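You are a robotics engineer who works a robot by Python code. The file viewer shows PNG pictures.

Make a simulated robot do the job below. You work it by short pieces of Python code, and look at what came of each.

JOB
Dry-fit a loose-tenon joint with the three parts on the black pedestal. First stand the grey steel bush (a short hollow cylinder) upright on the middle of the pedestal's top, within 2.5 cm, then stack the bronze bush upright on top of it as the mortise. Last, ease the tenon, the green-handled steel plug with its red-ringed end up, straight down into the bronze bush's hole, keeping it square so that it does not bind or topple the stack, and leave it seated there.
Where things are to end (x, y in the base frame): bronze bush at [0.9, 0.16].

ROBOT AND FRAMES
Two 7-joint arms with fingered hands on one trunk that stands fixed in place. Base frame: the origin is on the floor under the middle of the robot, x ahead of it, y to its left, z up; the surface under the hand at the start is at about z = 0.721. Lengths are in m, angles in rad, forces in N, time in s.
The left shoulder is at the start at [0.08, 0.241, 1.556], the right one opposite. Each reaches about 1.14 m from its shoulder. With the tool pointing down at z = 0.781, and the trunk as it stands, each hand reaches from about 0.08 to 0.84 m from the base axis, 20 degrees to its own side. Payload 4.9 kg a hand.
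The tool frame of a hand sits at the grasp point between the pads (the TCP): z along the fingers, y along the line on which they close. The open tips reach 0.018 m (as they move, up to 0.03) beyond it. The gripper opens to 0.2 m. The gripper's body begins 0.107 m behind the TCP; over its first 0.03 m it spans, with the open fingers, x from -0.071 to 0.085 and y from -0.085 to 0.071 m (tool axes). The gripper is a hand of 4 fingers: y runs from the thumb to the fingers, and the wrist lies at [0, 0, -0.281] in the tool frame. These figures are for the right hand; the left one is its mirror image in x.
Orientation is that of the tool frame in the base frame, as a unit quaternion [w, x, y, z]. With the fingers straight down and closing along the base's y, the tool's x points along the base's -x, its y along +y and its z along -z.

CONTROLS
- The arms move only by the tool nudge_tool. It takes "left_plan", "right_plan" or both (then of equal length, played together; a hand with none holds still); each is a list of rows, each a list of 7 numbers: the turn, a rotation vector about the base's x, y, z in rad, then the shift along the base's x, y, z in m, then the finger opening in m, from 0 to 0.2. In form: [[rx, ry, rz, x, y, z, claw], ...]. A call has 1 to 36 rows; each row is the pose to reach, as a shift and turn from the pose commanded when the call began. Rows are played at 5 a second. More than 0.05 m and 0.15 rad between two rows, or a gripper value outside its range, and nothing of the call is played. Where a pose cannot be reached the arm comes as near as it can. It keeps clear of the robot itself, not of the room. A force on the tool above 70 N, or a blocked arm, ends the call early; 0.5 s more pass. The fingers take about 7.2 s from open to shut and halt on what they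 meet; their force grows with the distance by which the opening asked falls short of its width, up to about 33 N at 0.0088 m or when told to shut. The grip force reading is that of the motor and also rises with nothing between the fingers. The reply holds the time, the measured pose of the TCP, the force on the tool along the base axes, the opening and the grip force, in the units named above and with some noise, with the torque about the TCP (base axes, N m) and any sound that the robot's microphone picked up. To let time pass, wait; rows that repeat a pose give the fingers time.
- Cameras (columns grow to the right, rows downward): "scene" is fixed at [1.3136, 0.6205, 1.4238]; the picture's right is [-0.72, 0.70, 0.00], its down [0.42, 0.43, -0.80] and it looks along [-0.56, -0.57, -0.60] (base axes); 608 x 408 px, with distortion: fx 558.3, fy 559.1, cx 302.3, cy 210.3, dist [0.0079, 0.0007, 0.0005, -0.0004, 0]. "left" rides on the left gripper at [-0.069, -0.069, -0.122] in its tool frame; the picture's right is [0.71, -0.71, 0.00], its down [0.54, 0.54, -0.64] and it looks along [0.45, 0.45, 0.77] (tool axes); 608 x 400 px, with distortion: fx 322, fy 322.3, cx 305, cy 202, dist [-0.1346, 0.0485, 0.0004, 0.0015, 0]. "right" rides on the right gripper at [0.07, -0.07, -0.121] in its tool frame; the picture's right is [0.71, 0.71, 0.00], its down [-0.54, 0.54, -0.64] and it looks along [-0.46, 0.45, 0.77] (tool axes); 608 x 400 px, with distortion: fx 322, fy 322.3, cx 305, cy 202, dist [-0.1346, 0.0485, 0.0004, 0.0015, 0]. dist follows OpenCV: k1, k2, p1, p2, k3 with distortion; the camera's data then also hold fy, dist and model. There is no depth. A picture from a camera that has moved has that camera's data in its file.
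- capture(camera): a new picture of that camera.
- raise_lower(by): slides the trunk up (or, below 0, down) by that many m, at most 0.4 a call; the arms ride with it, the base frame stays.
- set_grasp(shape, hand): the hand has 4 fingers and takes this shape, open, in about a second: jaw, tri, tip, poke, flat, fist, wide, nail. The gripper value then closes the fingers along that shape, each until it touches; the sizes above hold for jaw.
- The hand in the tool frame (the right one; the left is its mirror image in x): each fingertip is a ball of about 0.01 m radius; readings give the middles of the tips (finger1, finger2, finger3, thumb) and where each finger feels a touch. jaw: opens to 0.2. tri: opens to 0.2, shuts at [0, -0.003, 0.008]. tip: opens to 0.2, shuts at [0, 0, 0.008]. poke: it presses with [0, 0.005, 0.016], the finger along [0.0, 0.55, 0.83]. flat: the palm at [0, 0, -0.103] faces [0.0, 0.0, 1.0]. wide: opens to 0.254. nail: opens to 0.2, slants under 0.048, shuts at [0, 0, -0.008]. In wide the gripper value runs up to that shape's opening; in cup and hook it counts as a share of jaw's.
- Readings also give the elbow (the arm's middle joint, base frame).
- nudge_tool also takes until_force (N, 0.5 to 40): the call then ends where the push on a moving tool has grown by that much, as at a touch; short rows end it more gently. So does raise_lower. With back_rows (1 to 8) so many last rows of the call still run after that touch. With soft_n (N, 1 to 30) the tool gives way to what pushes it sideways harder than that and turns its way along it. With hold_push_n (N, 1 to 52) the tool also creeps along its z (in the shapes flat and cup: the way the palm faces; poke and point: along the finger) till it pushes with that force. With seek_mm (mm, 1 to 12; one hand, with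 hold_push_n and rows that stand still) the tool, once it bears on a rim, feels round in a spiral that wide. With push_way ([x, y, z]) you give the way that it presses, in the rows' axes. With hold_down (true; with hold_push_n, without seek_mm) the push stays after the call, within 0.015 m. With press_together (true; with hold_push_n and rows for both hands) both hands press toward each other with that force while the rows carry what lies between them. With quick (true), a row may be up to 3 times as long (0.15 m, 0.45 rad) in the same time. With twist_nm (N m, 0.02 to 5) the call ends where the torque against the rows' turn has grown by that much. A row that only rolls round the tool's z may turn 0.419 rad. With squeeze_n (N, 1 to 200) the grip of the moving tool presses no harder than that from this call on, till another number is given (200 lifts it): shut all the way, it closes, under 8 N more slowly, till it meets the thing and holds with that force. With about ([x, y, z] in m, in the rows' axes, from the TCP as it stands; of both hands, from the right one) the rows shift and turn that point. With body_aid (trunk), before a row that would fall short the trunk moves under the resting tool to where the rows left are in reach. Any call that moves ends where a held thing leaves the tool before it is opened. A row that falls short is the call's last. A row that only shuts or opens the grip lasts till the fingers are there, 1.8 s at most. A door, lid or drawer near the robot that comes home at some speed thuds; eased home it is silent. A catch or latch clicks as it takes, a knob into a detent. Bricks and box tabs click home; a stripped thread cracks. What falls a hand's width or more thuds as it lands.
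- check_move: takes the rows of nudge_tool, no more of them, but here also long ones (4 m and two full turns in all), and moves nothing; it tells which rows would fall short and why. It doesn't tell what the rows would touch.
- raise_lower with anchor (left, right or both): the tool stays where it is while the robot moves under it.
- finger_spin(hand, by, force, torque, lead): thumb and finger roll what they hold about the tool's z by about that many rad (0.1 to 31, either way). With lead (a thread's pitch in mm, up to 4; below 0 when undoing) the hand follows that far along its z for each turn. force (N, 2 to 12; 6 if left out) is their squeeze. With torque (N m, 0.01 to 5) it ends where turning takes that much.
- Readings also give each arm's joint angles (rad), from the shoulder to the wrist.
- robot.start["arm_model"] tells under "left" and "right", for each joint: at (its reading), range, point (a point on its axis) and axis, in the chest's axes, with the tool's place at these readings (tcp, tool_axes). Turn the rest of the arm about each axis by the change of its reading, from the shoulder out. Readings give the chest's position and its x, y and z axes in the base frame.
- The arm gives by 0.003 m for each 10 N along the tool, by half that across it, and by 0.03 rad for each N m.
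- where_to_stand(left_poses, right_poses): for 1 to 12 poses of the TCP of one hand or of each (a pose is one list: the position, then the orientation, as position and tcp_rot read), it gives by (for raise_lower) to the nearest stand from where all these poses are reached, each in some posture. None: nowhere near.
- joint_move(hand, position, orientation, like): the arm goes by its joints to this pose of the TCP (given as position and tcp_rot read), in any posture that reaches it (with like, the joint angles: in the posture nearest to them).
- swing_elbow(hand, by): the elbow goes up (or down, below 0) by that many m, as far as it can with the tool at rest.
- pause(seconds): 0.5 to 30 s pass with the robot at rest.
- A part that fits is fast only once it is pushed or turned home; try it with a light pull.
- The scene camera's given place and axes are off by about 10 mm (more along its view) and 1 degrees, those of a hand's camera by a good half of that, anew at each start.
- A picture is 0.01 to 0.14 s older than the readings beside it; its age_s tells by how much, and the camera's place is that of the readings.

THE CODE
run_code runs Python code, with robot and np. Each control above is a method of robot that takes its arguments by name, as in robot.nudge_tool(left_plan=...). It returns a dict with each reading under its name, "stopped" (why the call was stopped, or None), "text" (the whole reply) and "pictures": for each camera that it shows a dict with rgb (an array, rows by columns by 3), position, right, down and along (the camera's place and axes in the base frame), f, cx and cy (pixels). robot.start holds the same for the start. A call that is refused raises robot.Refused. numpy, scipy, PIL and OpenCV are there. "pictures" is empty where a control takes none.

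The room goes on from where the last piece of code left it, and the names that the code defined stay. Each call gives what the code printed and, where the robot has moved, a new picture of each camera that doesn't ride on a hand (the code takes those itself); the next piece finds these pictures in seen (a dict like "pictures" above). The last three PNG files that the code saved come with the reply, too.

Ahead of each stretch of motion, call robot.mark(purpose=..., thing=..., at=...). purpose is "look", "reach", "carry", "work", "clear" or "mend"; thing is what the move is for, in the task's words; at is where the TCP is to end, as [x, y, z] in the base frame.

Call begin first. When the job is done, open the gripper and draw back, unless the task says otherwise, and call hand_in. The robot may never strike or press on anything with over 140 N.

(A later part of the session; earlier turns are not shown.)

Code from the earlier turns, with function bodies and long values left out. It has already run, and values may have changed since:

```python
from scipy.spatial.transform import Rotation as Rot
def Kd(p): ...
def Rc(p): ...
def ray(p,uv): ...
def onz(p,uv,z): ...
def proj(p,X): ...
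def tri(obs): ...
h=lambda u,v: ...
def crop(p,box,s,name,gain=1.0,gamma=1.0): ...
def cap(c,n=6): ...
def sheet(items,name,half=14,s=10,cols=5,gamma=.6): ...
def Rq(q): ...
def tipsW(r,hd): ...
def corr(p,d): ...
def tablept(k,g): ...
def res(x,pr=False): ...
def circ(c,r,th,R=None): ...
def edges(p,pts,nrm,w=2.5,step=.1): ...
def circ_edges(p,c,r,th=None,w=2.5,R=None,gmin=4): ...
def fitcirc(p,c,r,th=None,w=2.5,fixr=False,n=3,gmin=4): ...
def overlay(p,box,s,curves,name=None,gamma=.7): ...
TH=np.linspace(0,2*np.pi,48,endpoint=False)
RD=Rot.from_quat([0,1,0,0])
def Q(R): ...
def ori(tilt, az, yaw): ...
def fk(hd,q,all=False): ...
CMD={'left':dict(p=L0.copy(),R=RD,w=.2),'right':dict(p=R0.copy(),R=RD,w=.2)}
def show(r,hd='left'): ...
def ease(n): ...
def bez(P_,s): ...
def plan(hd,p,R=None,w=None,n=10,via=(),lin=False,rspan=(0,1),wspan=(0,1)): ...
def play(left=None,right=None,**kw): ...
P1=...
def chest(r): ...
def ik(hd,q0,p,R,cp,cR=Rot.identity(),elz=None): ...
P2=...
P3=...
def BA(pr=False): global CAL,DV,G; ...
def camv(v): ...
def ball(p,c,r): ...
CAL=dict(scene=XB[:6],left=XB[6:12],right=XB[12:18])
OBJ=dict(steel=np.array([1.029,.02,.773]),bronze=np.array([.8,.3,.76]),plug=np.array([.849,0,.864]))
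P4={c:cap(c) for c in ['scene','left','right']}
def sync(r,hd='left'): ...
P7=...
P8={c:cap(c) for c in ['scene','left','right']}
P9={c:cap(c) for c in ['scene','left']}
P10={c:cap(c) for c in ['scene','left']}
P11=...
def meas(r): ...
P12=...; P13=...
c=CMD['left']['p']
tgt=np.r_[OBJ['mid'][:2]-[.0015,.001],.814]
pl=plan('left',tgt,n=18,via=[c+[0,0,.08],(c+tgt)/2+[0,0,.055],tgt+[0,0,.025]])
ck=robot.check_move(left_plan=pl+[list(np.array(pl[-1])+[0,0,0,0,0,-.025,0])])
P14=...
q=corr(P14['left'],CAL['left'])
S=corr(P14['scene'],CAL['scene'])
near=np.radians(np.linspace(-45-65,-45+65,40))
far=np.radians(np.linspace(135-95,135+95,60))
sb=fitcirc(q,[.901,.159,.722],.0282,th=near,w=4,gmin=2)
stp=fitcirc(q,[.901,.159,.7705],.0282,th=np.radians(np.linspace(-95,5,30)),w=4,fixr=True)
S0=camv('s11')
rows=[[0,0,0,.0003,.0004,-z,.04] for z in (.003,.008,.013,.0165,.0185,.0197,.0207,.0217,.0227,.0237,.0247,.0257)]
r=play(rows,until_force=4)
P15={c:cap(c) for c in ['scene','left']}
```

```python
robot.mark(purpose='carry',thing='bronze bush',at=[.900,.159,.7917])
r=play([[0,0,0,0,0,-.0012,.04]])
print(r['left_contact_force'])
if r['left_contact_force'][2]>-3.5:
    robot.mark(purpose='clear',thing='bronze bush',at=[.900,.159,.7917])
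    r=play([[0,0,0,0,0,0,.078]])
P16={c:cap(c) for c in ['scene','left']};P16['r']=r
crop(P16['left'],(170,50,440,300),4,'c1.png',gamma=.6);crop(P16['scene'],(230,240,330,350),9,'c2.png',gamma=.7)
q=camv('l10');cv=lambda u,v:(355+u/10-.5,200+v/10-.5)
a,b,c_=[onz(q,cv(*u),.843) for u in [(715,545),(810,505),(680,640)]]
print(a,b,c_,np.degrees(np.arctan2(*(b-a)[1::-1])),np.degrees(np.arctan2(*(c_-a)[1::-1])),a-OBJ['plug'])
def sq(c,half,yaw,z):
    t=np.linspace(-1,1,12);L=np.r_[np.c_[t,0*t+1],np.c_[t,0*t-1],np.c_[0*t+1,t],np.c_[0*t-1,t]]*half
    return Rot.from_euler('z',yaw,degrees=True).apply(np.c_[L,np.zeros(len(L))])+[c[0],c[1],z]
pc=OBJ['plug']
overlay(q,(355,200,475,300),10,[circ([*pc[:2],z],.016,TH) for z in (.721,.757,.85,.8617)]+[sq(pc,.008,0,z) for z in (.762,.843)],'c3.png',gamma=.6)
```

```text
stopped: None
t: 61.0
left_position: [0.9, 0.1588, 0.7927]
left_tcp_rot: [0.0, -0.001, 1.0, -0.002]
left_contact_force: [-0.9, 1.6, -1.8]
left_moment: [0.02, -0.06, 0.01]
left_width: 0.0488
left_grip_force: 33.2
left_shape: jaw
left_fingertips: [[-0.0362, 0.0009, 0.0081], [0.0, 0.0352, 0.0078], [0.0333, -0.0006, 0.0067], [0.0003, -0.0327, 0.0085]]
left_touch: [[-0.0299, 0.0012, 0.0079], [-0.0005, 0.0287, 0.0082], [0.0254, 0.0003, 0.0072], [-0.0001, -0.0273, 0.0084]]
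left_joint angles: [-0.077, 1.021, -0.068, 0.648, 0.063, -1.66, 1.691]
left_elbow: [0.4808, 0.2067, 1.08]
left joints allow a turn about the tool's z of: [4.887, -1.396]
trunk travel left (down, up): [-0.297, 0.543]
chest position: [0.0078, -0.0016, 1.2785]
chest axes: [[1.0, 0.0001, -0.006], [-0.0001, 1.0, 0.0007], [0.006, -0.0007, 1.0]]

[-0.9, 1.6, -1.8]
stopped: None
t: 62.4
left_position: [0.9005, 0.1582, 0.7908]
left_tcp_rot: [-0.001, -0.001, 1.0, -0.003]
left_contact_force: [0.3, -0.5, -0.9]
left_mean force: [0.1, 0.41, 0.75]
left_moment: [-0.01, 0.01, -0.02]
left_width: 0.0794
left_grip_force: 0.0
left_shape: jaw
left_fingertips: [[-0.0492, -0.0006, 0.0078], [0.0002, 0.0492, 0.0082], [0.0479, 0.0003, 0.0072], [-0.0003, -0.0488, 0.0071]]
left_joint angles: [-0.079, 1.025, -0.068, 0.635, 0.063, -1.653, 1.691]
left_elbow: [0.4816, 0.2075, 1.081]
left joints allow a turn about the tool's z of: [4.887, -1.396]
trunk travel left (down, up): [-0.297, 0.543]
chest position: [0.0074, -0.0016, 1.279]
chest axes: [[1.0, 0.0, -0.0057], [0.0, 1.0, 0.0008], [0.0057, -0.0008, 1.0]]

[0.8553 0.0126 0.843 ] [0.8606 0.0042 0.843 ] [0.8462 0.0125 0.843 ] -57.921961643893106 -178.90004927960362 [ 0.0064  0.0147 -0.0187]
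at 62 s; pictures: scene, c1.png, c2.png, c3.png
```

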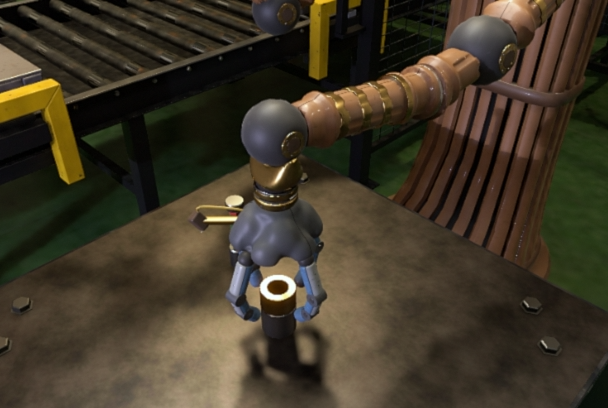

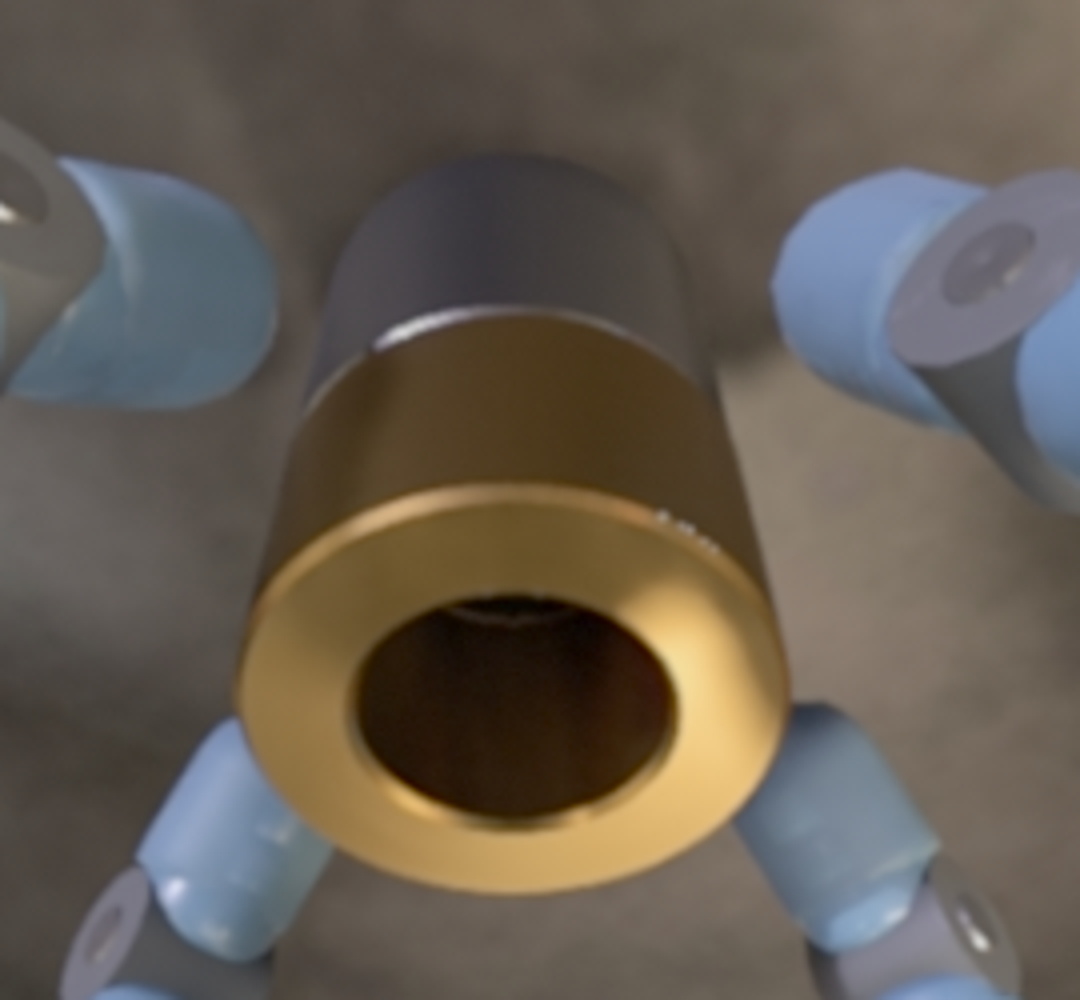

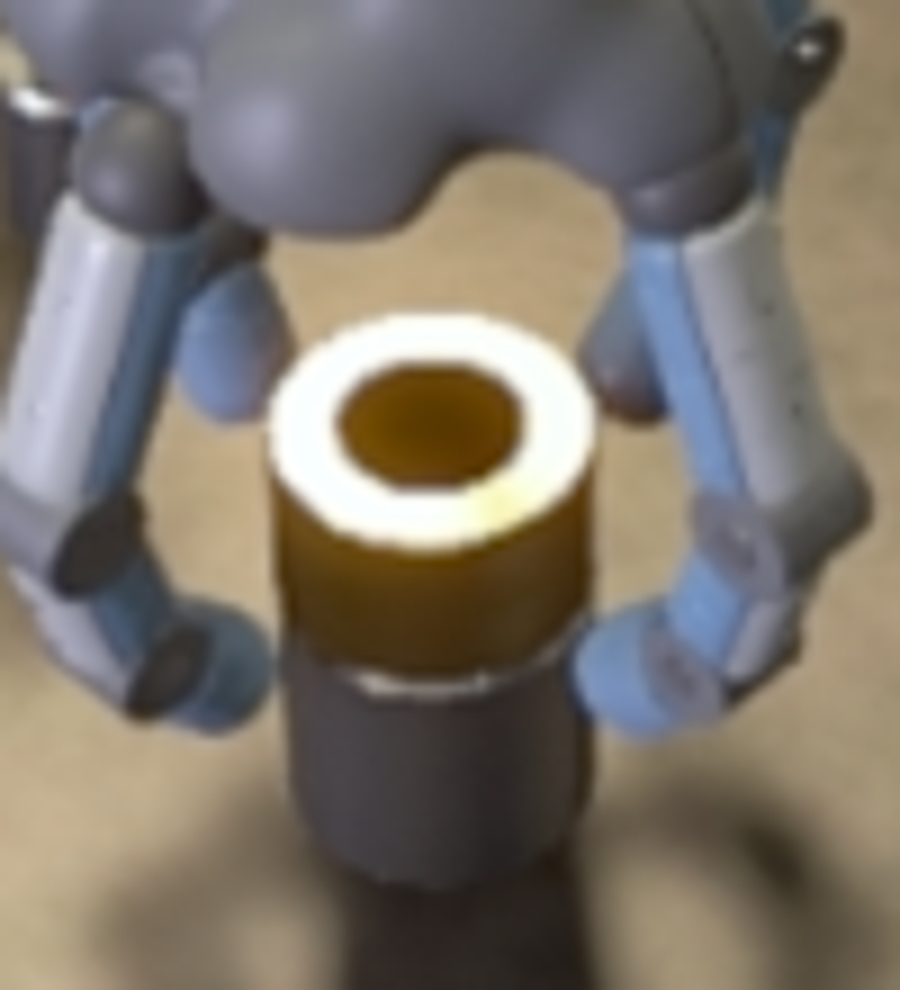

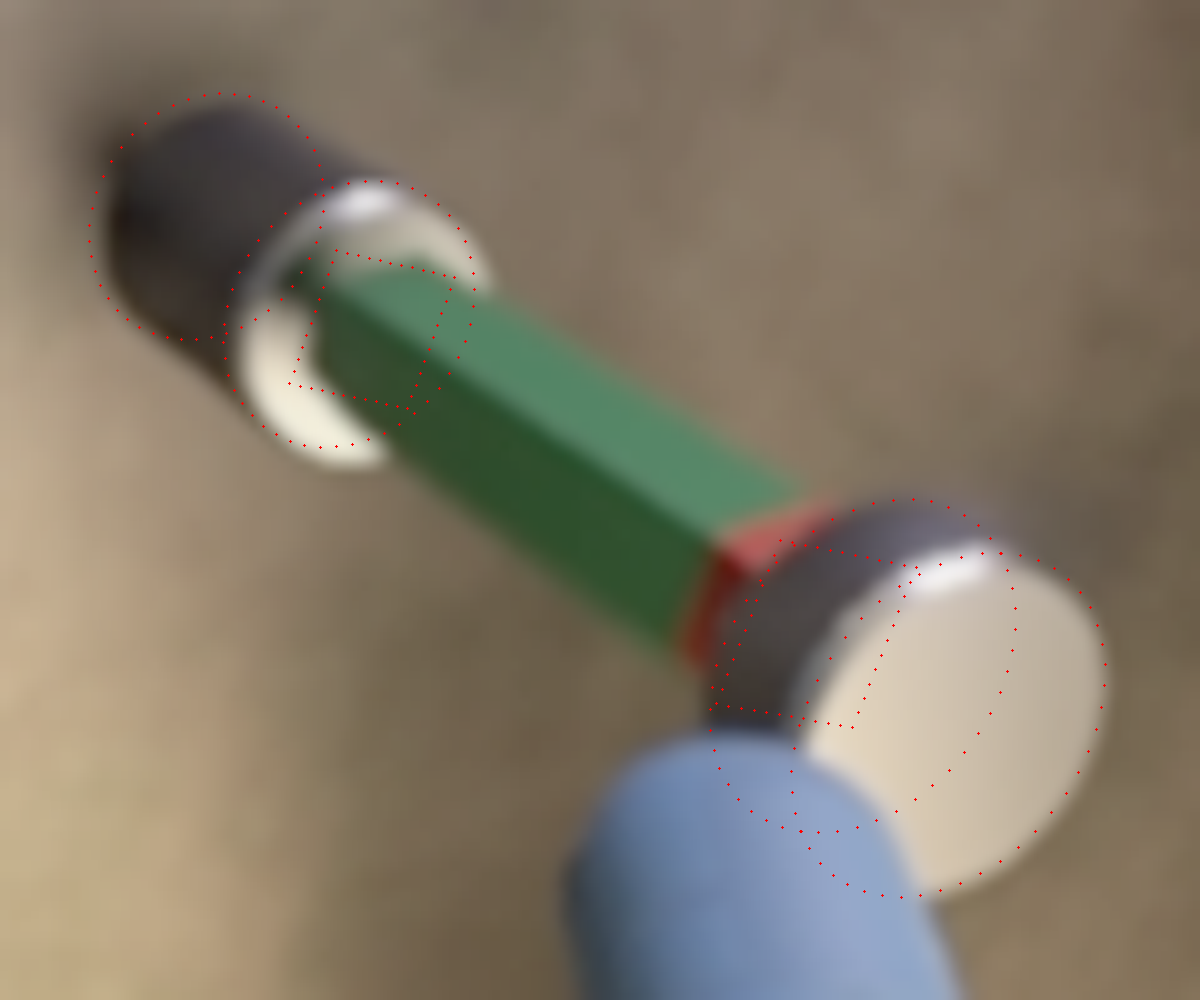

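```python
CMD['left'].update(p=np.array([.8997,.1582,.7917]),R=RD)
c=CMD['left']['p'];tgt=np.r_[OBJ['plug'][:2],.897]
pl=plan('left',tgt,w=.060,n=18,via=[c+[0,0,.13],c+[0,0,.15],tgt+[0,0,.035]],wspan=(.45,1))
md=[];md2=[]
for row in pl:
    X=c+row[3:6];rho=row[6]/2+.01
    W=np.array([X+[a*rr,b*rr,z] for a,b in [(1,0),(0,1),(-1,0),(0,-1)] for rr,z in [(rho,-.008),(rho+.018,.01),(.085,.05)]])
    for o,rad,top,L in [(OBJ['plug'],.016,.862,md),(OBJ['mid'],.0285,.807,md2)]:
        L.append(np.hypot(np.maximum(np.hypot(*(W-o)[:,:2].T)-rad,0),np.maximum(W[:,2]-top,0)).min()-.01)
print(np.array(md),np.array(md2),max(p[5] for p in pl)+c[2])
ck=robot.check_move(left_plan=pl);print(ck['text'])
if 'every row is in reach' in ck['text'] and min(md)>.012 and min(md2)>.007:
    robot.mark(purpose='reach',thing='green-handled steel plug',at=[float(tgt[0]),float(tgt[1]),.83])
    r=play(pl)
    P17={c:cap(c) for c in ['scene','left']};P17['r']=r
    crop(P17['left'],(0,0,608,400),2,'left1.png',gamma=.7)
    q=corr(P17['left'],CAL['left']);pc=OBJ['plug']
    overlay(q,(240,50,370,200),7,[circ([*pc[:2],z],.016,TH) for z in (.721,.761,.85,.8617)],'c3.png',gamma=.6)
```

```text
[0.0648 0.0648 0.0648 0.0656 0.0697 0.0776 0.0782 0.0779 0.0734 0.0613 0.051  0.0448 0.0412 0.037  0.0341 0.0315 0.0282 0.0261] [0.0093 0.0093 0.0093 0.0115 0.0228 0.0397 0.0592 0.0784 0.0925 0.0991 0.102  0.106  0.1113 0.1168 0.1211 0.123  0.1222 0.1217] 0.9257313928825173
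every row is in reach
left fingertips at the last pose, as now bent (base frame): [[0.898, -0.002, 0.888], [0.849, 0.047, 0.888], [0.801, -0.002, 0.888], [0.849, -0.051, 0.888]]
stopped: None
t: 66.6
left_position: [0.8461, -0.0022, 0.898]
left_tcp_rot: [0.0, -0.002, 1.0, -0.001]
left_contact_force: [-0.2, 0.1, 0.0]
left_moment: [0.01, 0.0, -0.01]
left_width: 0.059
left_grip_force: 0.1
left_shape: jaw
left_fingertips: [[-0.0395, 0.0, 0.0078], [-0.0003, 0.0394, 0.0075], [0.0389, 0.0002, 0.0074], [-0.0004, -0.0398, 0.0092]]
left_joint angles: [-0.286, 1.002, -0.044, 0.939, 0.04, -1.934, 1.897]
left_elbow: [0.4643, 0.1269, 1.0714]
left joints allow a turn about the tool's z of: [5.236, -1.222]
trunk travel left (down, up): [-0.297, 0.543]
chest position: [0.0063, -0.0026, 1.2793]
chest axes: [[1.0, 0.0, -0.0056], [0.0, 1.0, 0.0014], [0.0056, -0.0014, 1.0]]
at 67 s; pictures: scene, left1.png, c3.png
```

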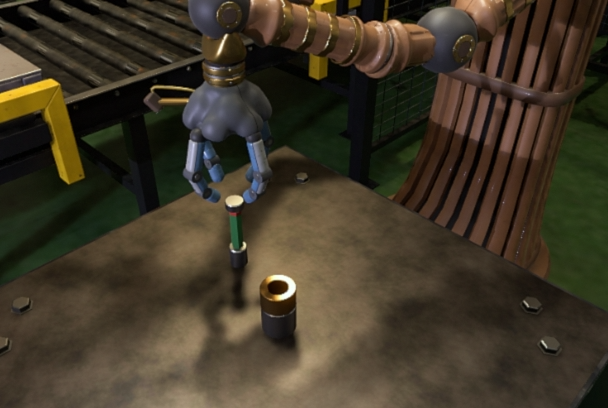

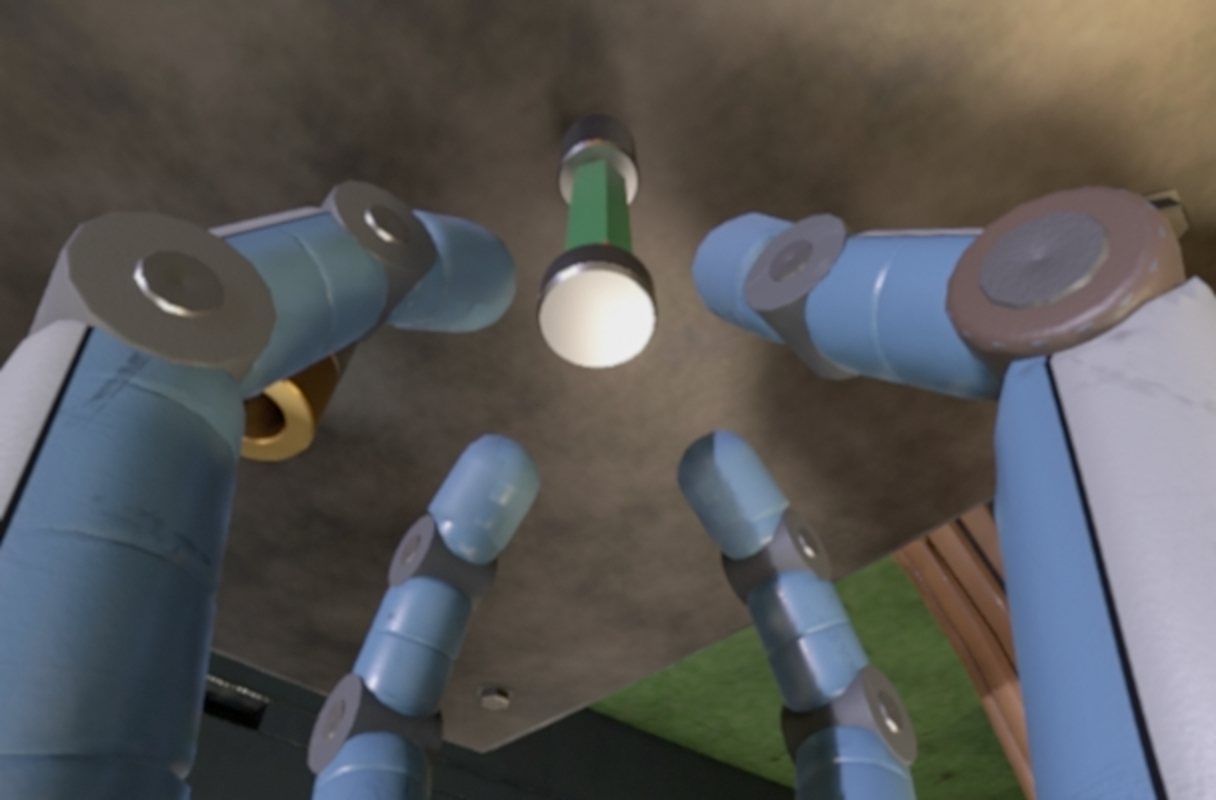

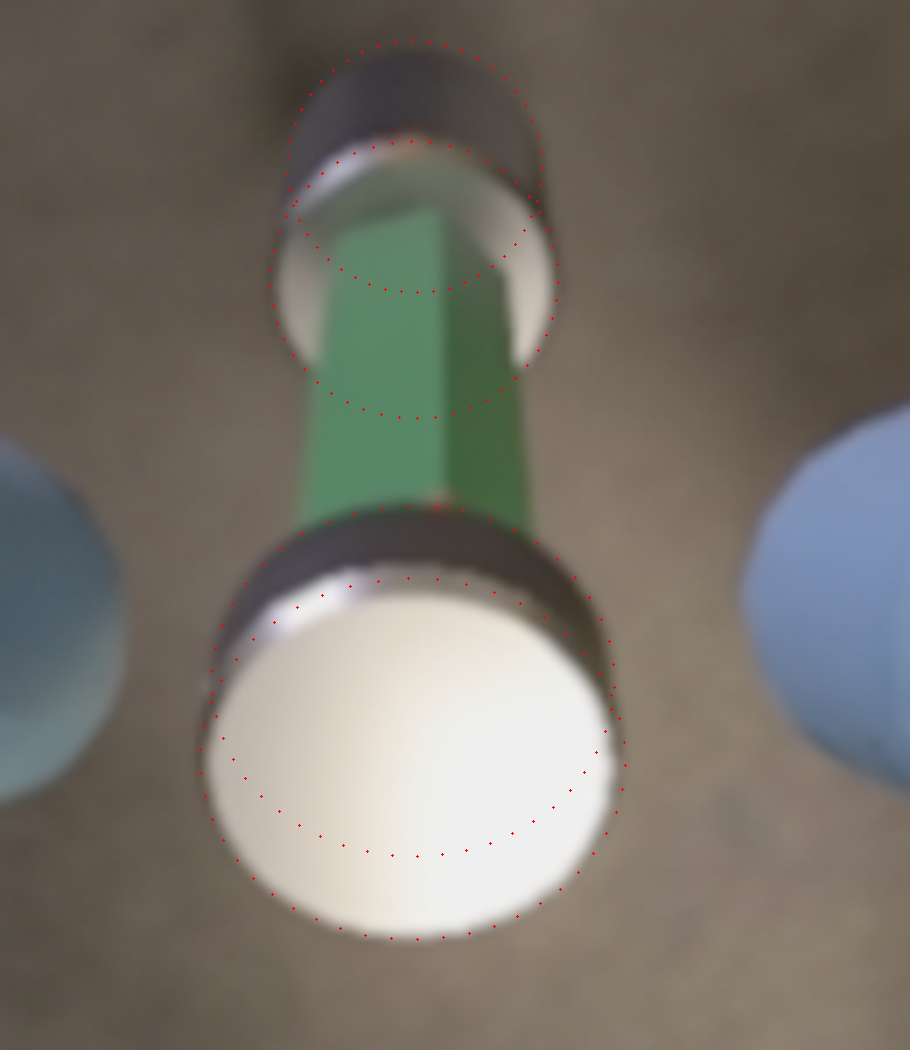

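```python
CT=[]
for Pn in [P1,P2,P3,P4,P7,P8,P9,P10,P11,P12,P13,P14,P15,P16,P17]:
    pm,Rm=meas(Pn['r']);t=Rm.inv().apply(Pn['left']['position']-pm);Rr=Rm.inv()*Rot.from_matrix(Rc(Pn['left']));CT.append(np.r_[t,Rr.as_rotvec()]);print(CT[-1])
CT=np.array(CT);CTm=CT.mean(0);print(CTm,CT.std(0))
def toolpose(p):
    R=Rot.from_matrix(Rc(p))*Rot.from_rotvec(CTm[3:]).inv();return p['position']-R.apply(CTm[:3]),R
for Pn,z in [(P12,.7565),(P13,.766),(P14,.827),(P15,.8065),(P16,.8065)]:
    q=corr(Pn['left'],CAL['left']);tp_,Rt=toolpose(Pn['left'])
    for it in range(3):
        f=fitcirc(q,[*tp_[:2],z],.028,th=far,w=7);z=q['position'][2]-(q['position'][2]-z)*.028/f[1]
    print(tp_,f[0],f[1],Rt.inv().apply(f[0]-tp_))
q=corr(P17['left'],CAL['left']);tp_,Rt=toolpose(P17['left']);f=fitcirc(q,OBJ['plug'],.0155,w=3);print(tp_,f,Rt.inv().apply(f[0]-tp_))
S=corr(P17['scene'],CAL['scene'])
overlay(S,(170,130,290,280),7,[ball(S,t,.01) for t in Rt.apply(P17['r']['left_fingertips'])+tp_]+[circ(OBJ['plug'],.016,TH)],'c1.png')
overlay(q,(170,80,440,300),4,[ball(q,t,.01) for t in Rt.apply(P17['r']['left_fingertips'])+tp_],'c2.png')
```

```text
[-0.0702 -0.0672 -0.12   -0.6603  0.2737 -0.7531]
[-0.0693 -0.0691 -0.1221 -0.6629  0.273  -0.7526]
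[-0.0685 -0.0699 -0.1205 -0.6597  0.2732 -0.7549]
[-0.0681 -0.0669 -0.1217 -0.6627  0.2741 -0.7562]
[-0.0706 -0.0672 -0.1207 -0.6622  0.275  -0.7512]
[-0.0699 -0.0655 -0.1213 -0.6603  0.2752 -0.7531]
[-0.0703 -0.0673 -0.1218 -0.6626  0.2743 -0.7513]
[-0.0691 -0.0689 -0.1198 -0.6628  0.2747 -0.7513]
[-0.0688 -0.0684 -0.12   -0.6623  0.272  -0.7517]
[-0.0688 -0.0689 -0.1217 -0.6623  0.2737 -0.7533]
[-0.0693 -0.0687 -0.1217 -0.6624  0.276  -0.7516]
[-0.0676 -0.0692 -0.1209 -0.6642  0.2723 -0.7513]
[-0.0688 -0.0685 -0.1191 -0.662   0.2718 -0.752 ]
[-0.068  -0.0694 -0.121  -0.6633  0.2714 -0.7511]
[-0.071  -0.0688 -0.1193 -0.663   0.2739 -0.7492]
[-0.0692 -0.0683 -0.1208 -0.6622  0.2736 -0.7523] [0.001  0.0011 0.0009 0.0012 0.0013 0.0016]
[0.7984 0.2986 0.7425] [0.7982 0.2999 0.757 ] 0.027997385547107293 [ 0.0002  0.0012 -0.0145]
[0.7989 0.2993 0.7529] [0.7986 0.3009 0.767 ] 0.028000896060935282 [ 0.0003  0.0015 -0.0141]
[0.8984 0.1584 0.8132] [0.898  0.1604 0.8271] 0.027999506384154237 [ 0.0005  0.0019 -0.0139]
[0.9001 0.1591 0.7911] [0.8998 0.161  0.8052] 0.02800109724568051 [ 0.0004  0.0019 -0.014 ]
[0.8996 0.1574 0.7911] [0.8988 0.1601 0.8063] 0.02800437305534282 [ 0.0007  0.0026 -0.0152]
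[ 0.8479 -0.0026  0.8966] (array([ 0.8486, -0.0016,  0.8617]), np.float64(0.015131827569035533), np.float64(6.26895072997919e-05), 71) [-0.0008  0.001   0.0349]
at 67 s; pictures: c1.png, c2.png
```

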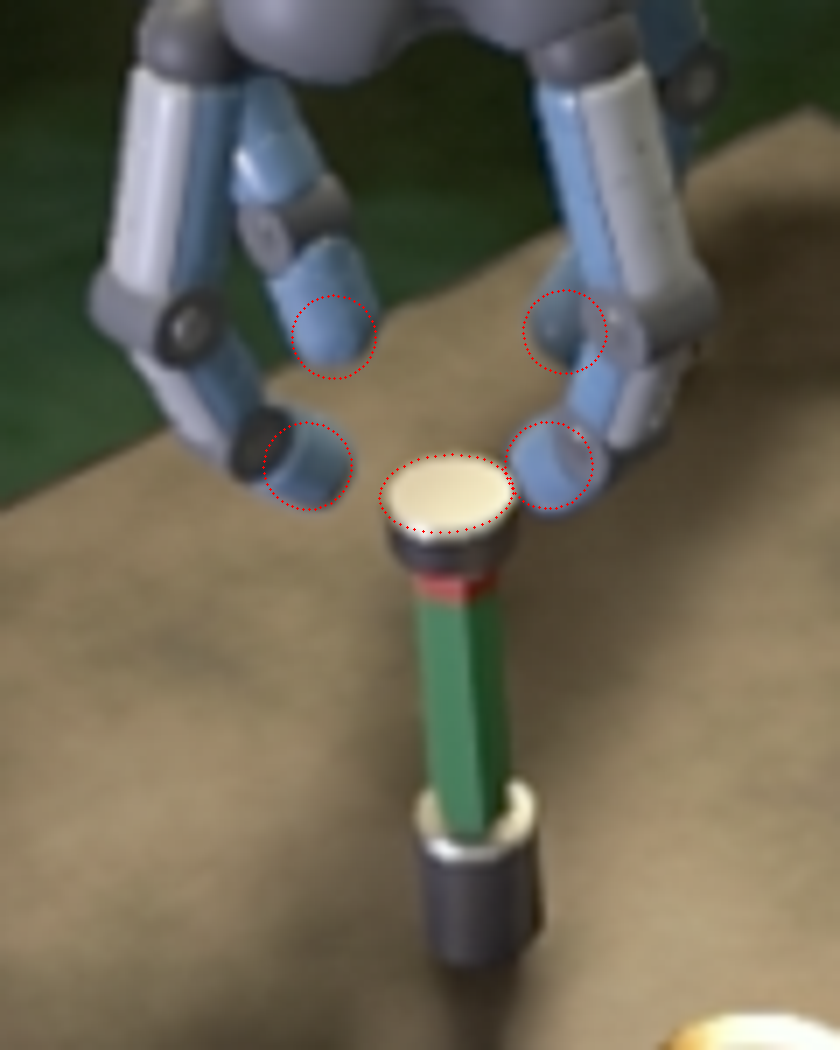

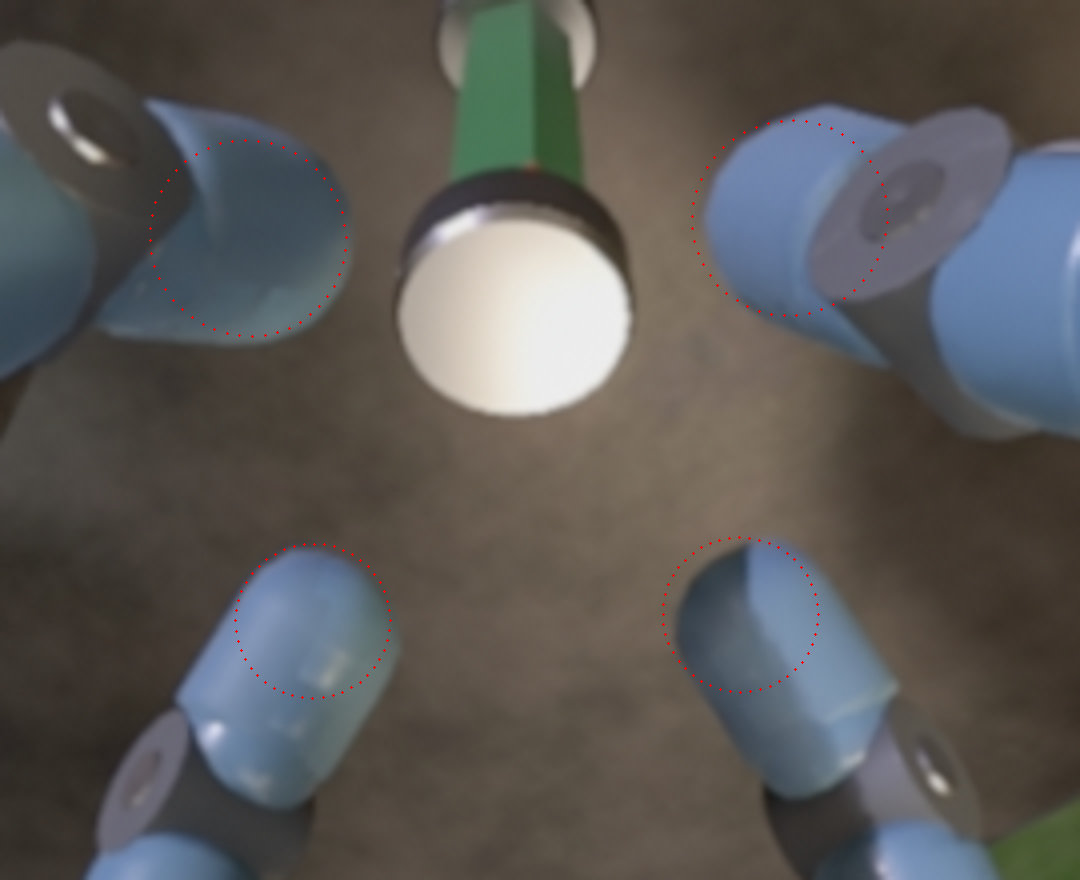

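```python
BIAS=np.array([-.0021,-.0007,0])
c=CMD['left']['p'];tgt=c+[.001,.0002,0];tgt[2]=.831
robot.mark(purpose='reach',thing='green-handled steel plug',at=[float(v) for v in tgt])
r=play(plan('left',tgt,w=.046,n=10,wspan=(.6,1)))
P18={c:cap(c) for c in ['scene','left']};P18['r']=r
q=corr(P18['left'],CAL['left']);tp_,Rt=toolpose(P18['left']);z=.8617
for it in range(3):
    f=fitcirc(q,[*OBJ['plug'][:2],z],.01513,w=8 if it==0 else 5);print(f);z=q['position'][2]-(q['position'][2]-z)*.01513/f[1]
print(tp_,Rt.inv().apply(f[0]-tp_)+BIAS)
overlay(q,(190,50,420,330),4,[circ([*f[0][:2],z],.0158,TH) for z in (.721,.761,.85,.8617)],'c1.png',gamma=.6)
crop(P18['scene'],(170,150,300,280),8,'c2.png',gamma=.7)
```

```text
stopped: None
t: 69.0
left_position: [0.8504, -0.0016, 0.8284]
left_tcp_rot: [0.0, -0.002, 1.0, -0.001]
left_contact_force: [-0.2, 0.5, -0.2]
left_moment: [0.01, -0.01, 0.02]
left_width: 0.045
left_grip_force: 0.1
left_shape: jaw
left_fingertips: [[-0.0252, 0.0006, 0.0055], [0.0002, 0.025, 0.0055], [0.0239, 0.0002, 0.0035], [0.0008, -0.0276, 0.0059]]
left_joint angles: [-0.29, 0.962, -0.038, 0.85, 0.033, -1.805, 1.892]
left_elbow: [0.4571, 0.1268, 1.0569]
left joints allow a turn about the tool's z of: [5.236, -1.222]
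trunk travel left (down, up): [-0.297, 0.543]
chest position: [0.0063, -0.0026, 1.2793]
chest axes: [[1.0, 0.0, -0.0055], [0.0, 1.0, 0.0014], [0.0055, -0.0014, 1.0]]

(array([ 0.8484, -0.0005,  0.8617]), np.float64(0.015297690642403858), np.float64(4.150155054456848e-05), 72)
(array([ 0.8491, -0.0013,  0.8625]), np.float64(0.015130838893387894), np.float64(4.13860485333848e-05), 72)
(array([ 0.8491, -0.0013,  0.8625]), np.float64(0.01513000535514816), np.float64(3.995500719437481e-05), 72)
[ 0.8501 -0.0034  0.8286] [-0.0011  0.0013 -0.0339]
at 69 s; pictures: scene, c1.png, c2.png
```

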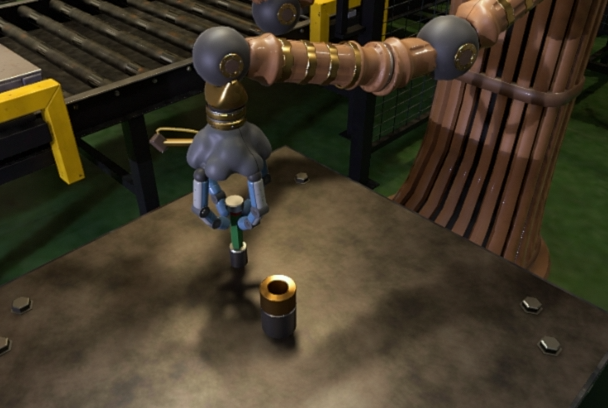

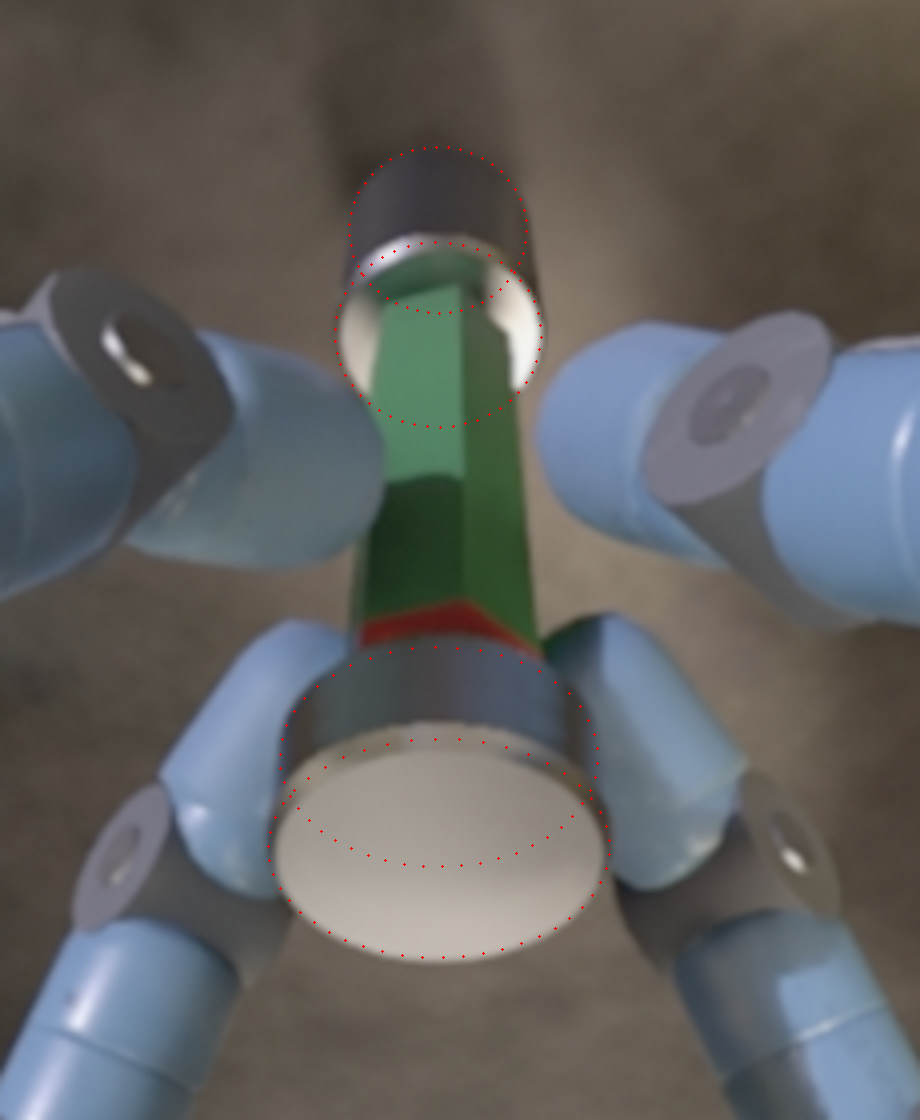

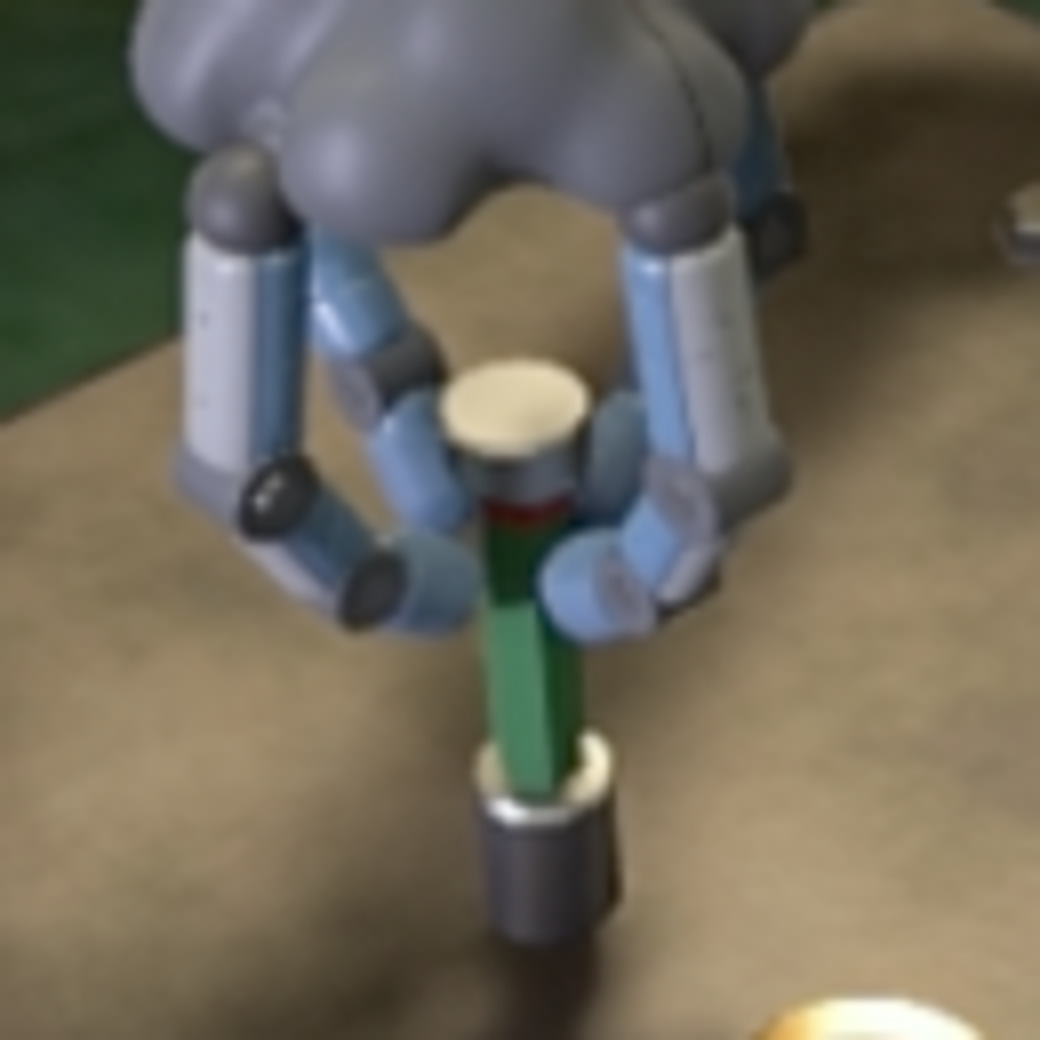

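```python
r=play([[0,0,0,0,.0006,0,0.]],squeeze_n=25)
P19={c:cap(c) for c in ['scene','left']};P19['r']=r
f18=f;q18=corr(P18['left'],CAL['left']);qq=dict(q18,rgb=P19['left']['rgb'])
overlay(qq,(190,50,420,330),4,[circ([*f18[0][:2],z],.0158,TH) for z in (.721,.761,.85,.8617)],'c1.png',gamma=.6)
crop(P19['scene'],(170,150,300,280),8,'c2.png',gamma=.7)
```

```text
stopped: None
t: 71.5
left_position: [0.8505, -0.0011, 0.8281]
left_tcp_rot: [0.0, -0.002, 1.0, 0.0]
left_contact_force: [0.4, -0.8, 0.0]
left_moment: [0.03, -0.01, 0.0]
left_width: 0.0164
left_grip_force: 17.4
left_shape: jaw
left_fingertips: [[-0.0176, -0.0013, 0.0082], [0.0014, 0.019, 0.0078], [0.0179, -0.001, 0.0082], [0.0002, -0.0159, 0.0079]]
left_touch: [[-0.0096, -0.0004, 0.0084], [0.0005, 0.0121, 0.0079], [0.0108, -0.0002, 0.0071], [-0.0003, -0.0098, 0.0071]]
left_joint angles: [-0.29, 0.96, -0.038, 0.852, 0.033, -1.806, 1.892]
left_elbow: [0.452, 0.1298, 1.0558]
left joints allow a turn about the tool's z of: [5.236, -1.222]
trunk travel left (down, up): [-0.297, 0.543]
chest position: [0.0067, -0.0026, 1.2792]
chest axes: [[1.0, 0.0, -0.0059], [0.0, 1.0, 0.0014], [0.0059, -0.0014, 1.0]]
at 71 s; pictures: scene, c1.png, c2.png
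```

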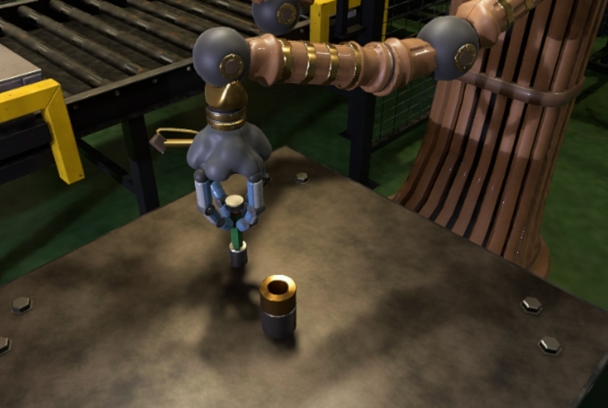

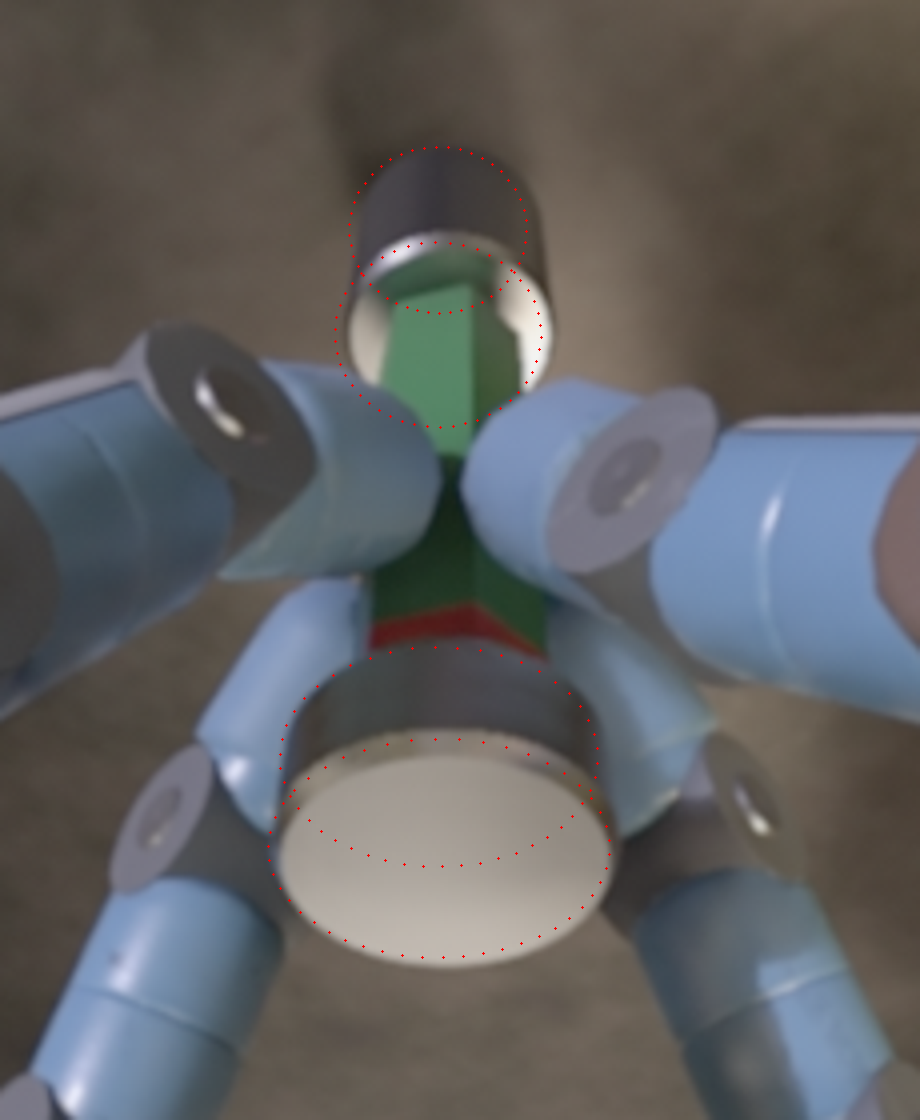

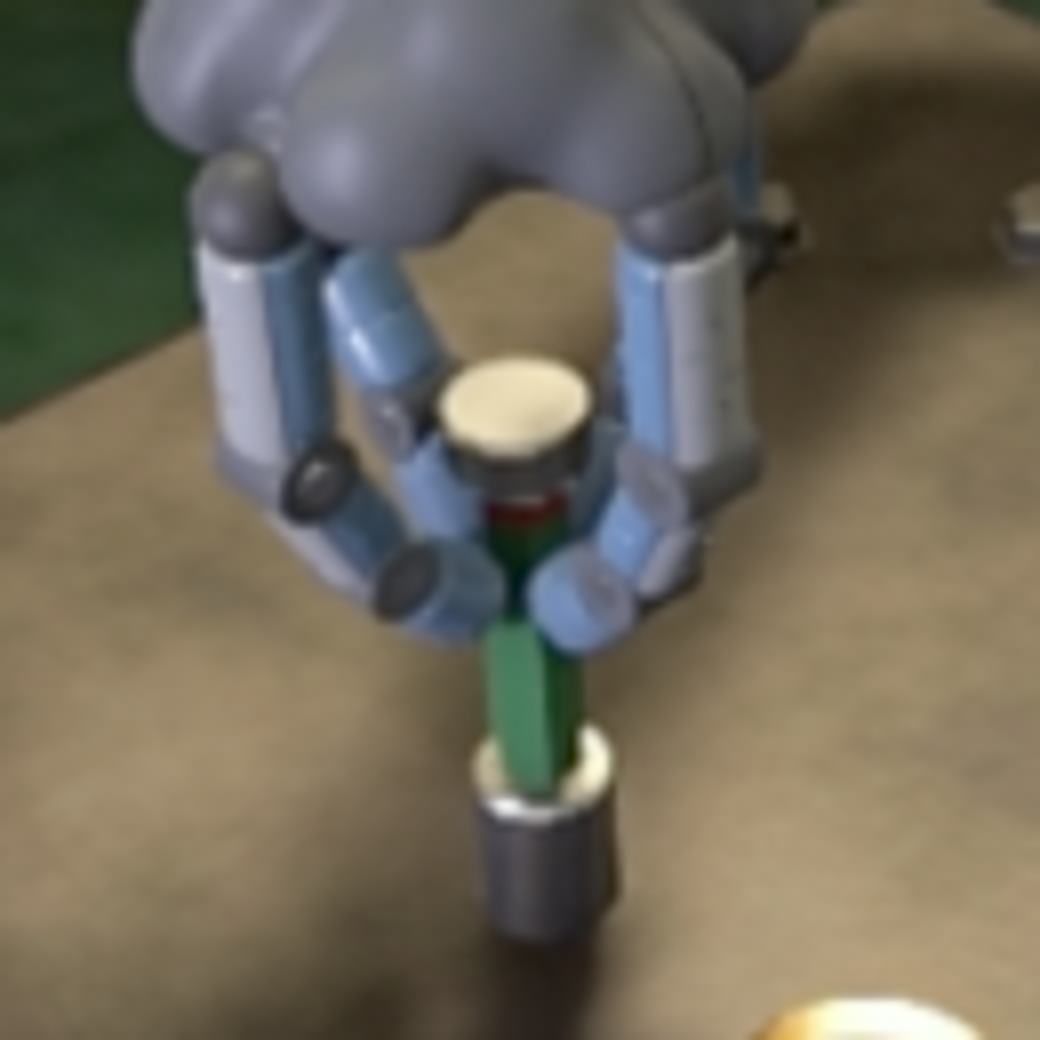

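```python
c=CMD['left']['p'];print(c)
S=corr(P19['scene'],CAL['scene']);bt=fitcirc(S,[.9,.159,.8065],.028,w=3);print(bt,fitcirc(S,bt[0],.016,w=2))
tgt=np.array([.8998,.1592,.930])
pl=plan('left',tgt,n=20,via=[c+[0,0,.11],np.array([.885,.06,.955]),tgt+[0,0,.022]])
print(np.array(pl)[:,3:6]+c)
ck=robot.check_move(left_plan=pl+[list(np.array(pl[-1])+[0,0,0,0,0,-.06,0])]);print(ck['text'])
if 'every row is in reach' in ck['text']:
    robot.mark(purpose='carry',thing='green-handled steel plug',at=[float(v) for v in tgt])
    r=play(pl)
    P20={c:cap(c,10) for c in ['scene','left']};P20['r']=r
    qq=dict(q18,rgb=P20['left']['rgb'])
    overlay(qq,(190,30,420,310),4,[circ([*f18[0][:2],z],.0158,TH) for z in (.721,.761,.85,.8617)],'c1.png',gamma=.6)
    crop(P20['scene'],(220,170,340,345),6,'c2.png',gamma=.7)
```

```text
[ 0.8499 -0.0013  0.831 ]
(array([0.9008, 0.1596, 0.8065]), np.float64(0.02810376901456405), np.float64(0.0003507954270095988), 72) (array([0.9002, 0.159 , 0.8065]), np.float64(0.01618133537997163), np.float64(0.00020579915686332224), 72)
[[ 0.8499 -0.0013  0.8325]
 [ 0.8499 -0.0012  0.837 ]
 [ 0.8501 -0.0009  0.8443]
 [ 0.8505 -0.0001  0.8543]
 [ 0.8515  0.0017  0.8666]
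 [ 0.8532  0.0052  0.8807]
 [ 0.856   0.0111  0.8956]
 [ 0.86    0.0203  0.9102]
 [ 0.8651  0.0329  0.9229]
 [ 0.8708  0.0482  0.9328]
 [ 0.8765  0.0651  0.9396]
 [ 0.8819  0.0825  0.9437]
 [ 0.8866  0.0995  0.9456]
 [ 0.8907  0.1153  0.9459]
 [ 0.894   0.1295  0.9448]
 [ 0.8965  0.1415  0.9425]
 [ 0.8984  0.1508  0.9393]
 [ 0.8994  0.1568  0.9353]
 [ 0.8998  0.159   0.9315]
 [ 0.8998  0.1592  0.93  ]]
every row is in reach
left fingertips at the last pose, as now bent (base frame): [[0.917, 0.158, 0.861], [0.899, 0.178, 0.861], [0.882, 0.158, 0.861], [0.9, 0.143, 0.862]]
stopped: None
t: 76.4
left_position: [0.9009, 0.1578, 0.9282]
left_tcp_rot: [-0.001, -0.002, 1.0, -0.001]
left_contact_force: [-0.3, 1.1, -4.7]
left_moment: [0.02, -0.03, 0.0]
left_width: 0.0161
left_grip_force: 25.3
left_shape: jaw
left_fingertips: [[-0.0169, 0.0003, 0.0075], [-0.0002, 0.0195, 0.0079], [0.0173, -0.0003, 0.0077], [0.0002, -0.0159, 0.0079]]
left_touch: [[-0.0114, 0.0009, 0.0082], [-0.0001, 0.013, 0.008], [0.0112, 0.0015, 0.0072], [-0.0004, -0.0092, 0.0069]]
left_joint angles: [-0.082, 1.093, -0.045, 0.838, 0.045, -1.923, 1.689]
left_elbow: [0.4942, 0.2046, 1.1085]
left joints allow a turn about the tool's z of: [5.061, -1.396]
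trunk travel left (down, up): [-0.297, 0.543]
chest position: [0.0081, -0.0004, 1.2776]
chest axes: [[1.0, 0.0, -0.0062], [0.0, 1.0, 0.0007], [0.0062, -0.0007, 1.0]]
at 76 s; pictures: scene, c1.png, c2.png
```

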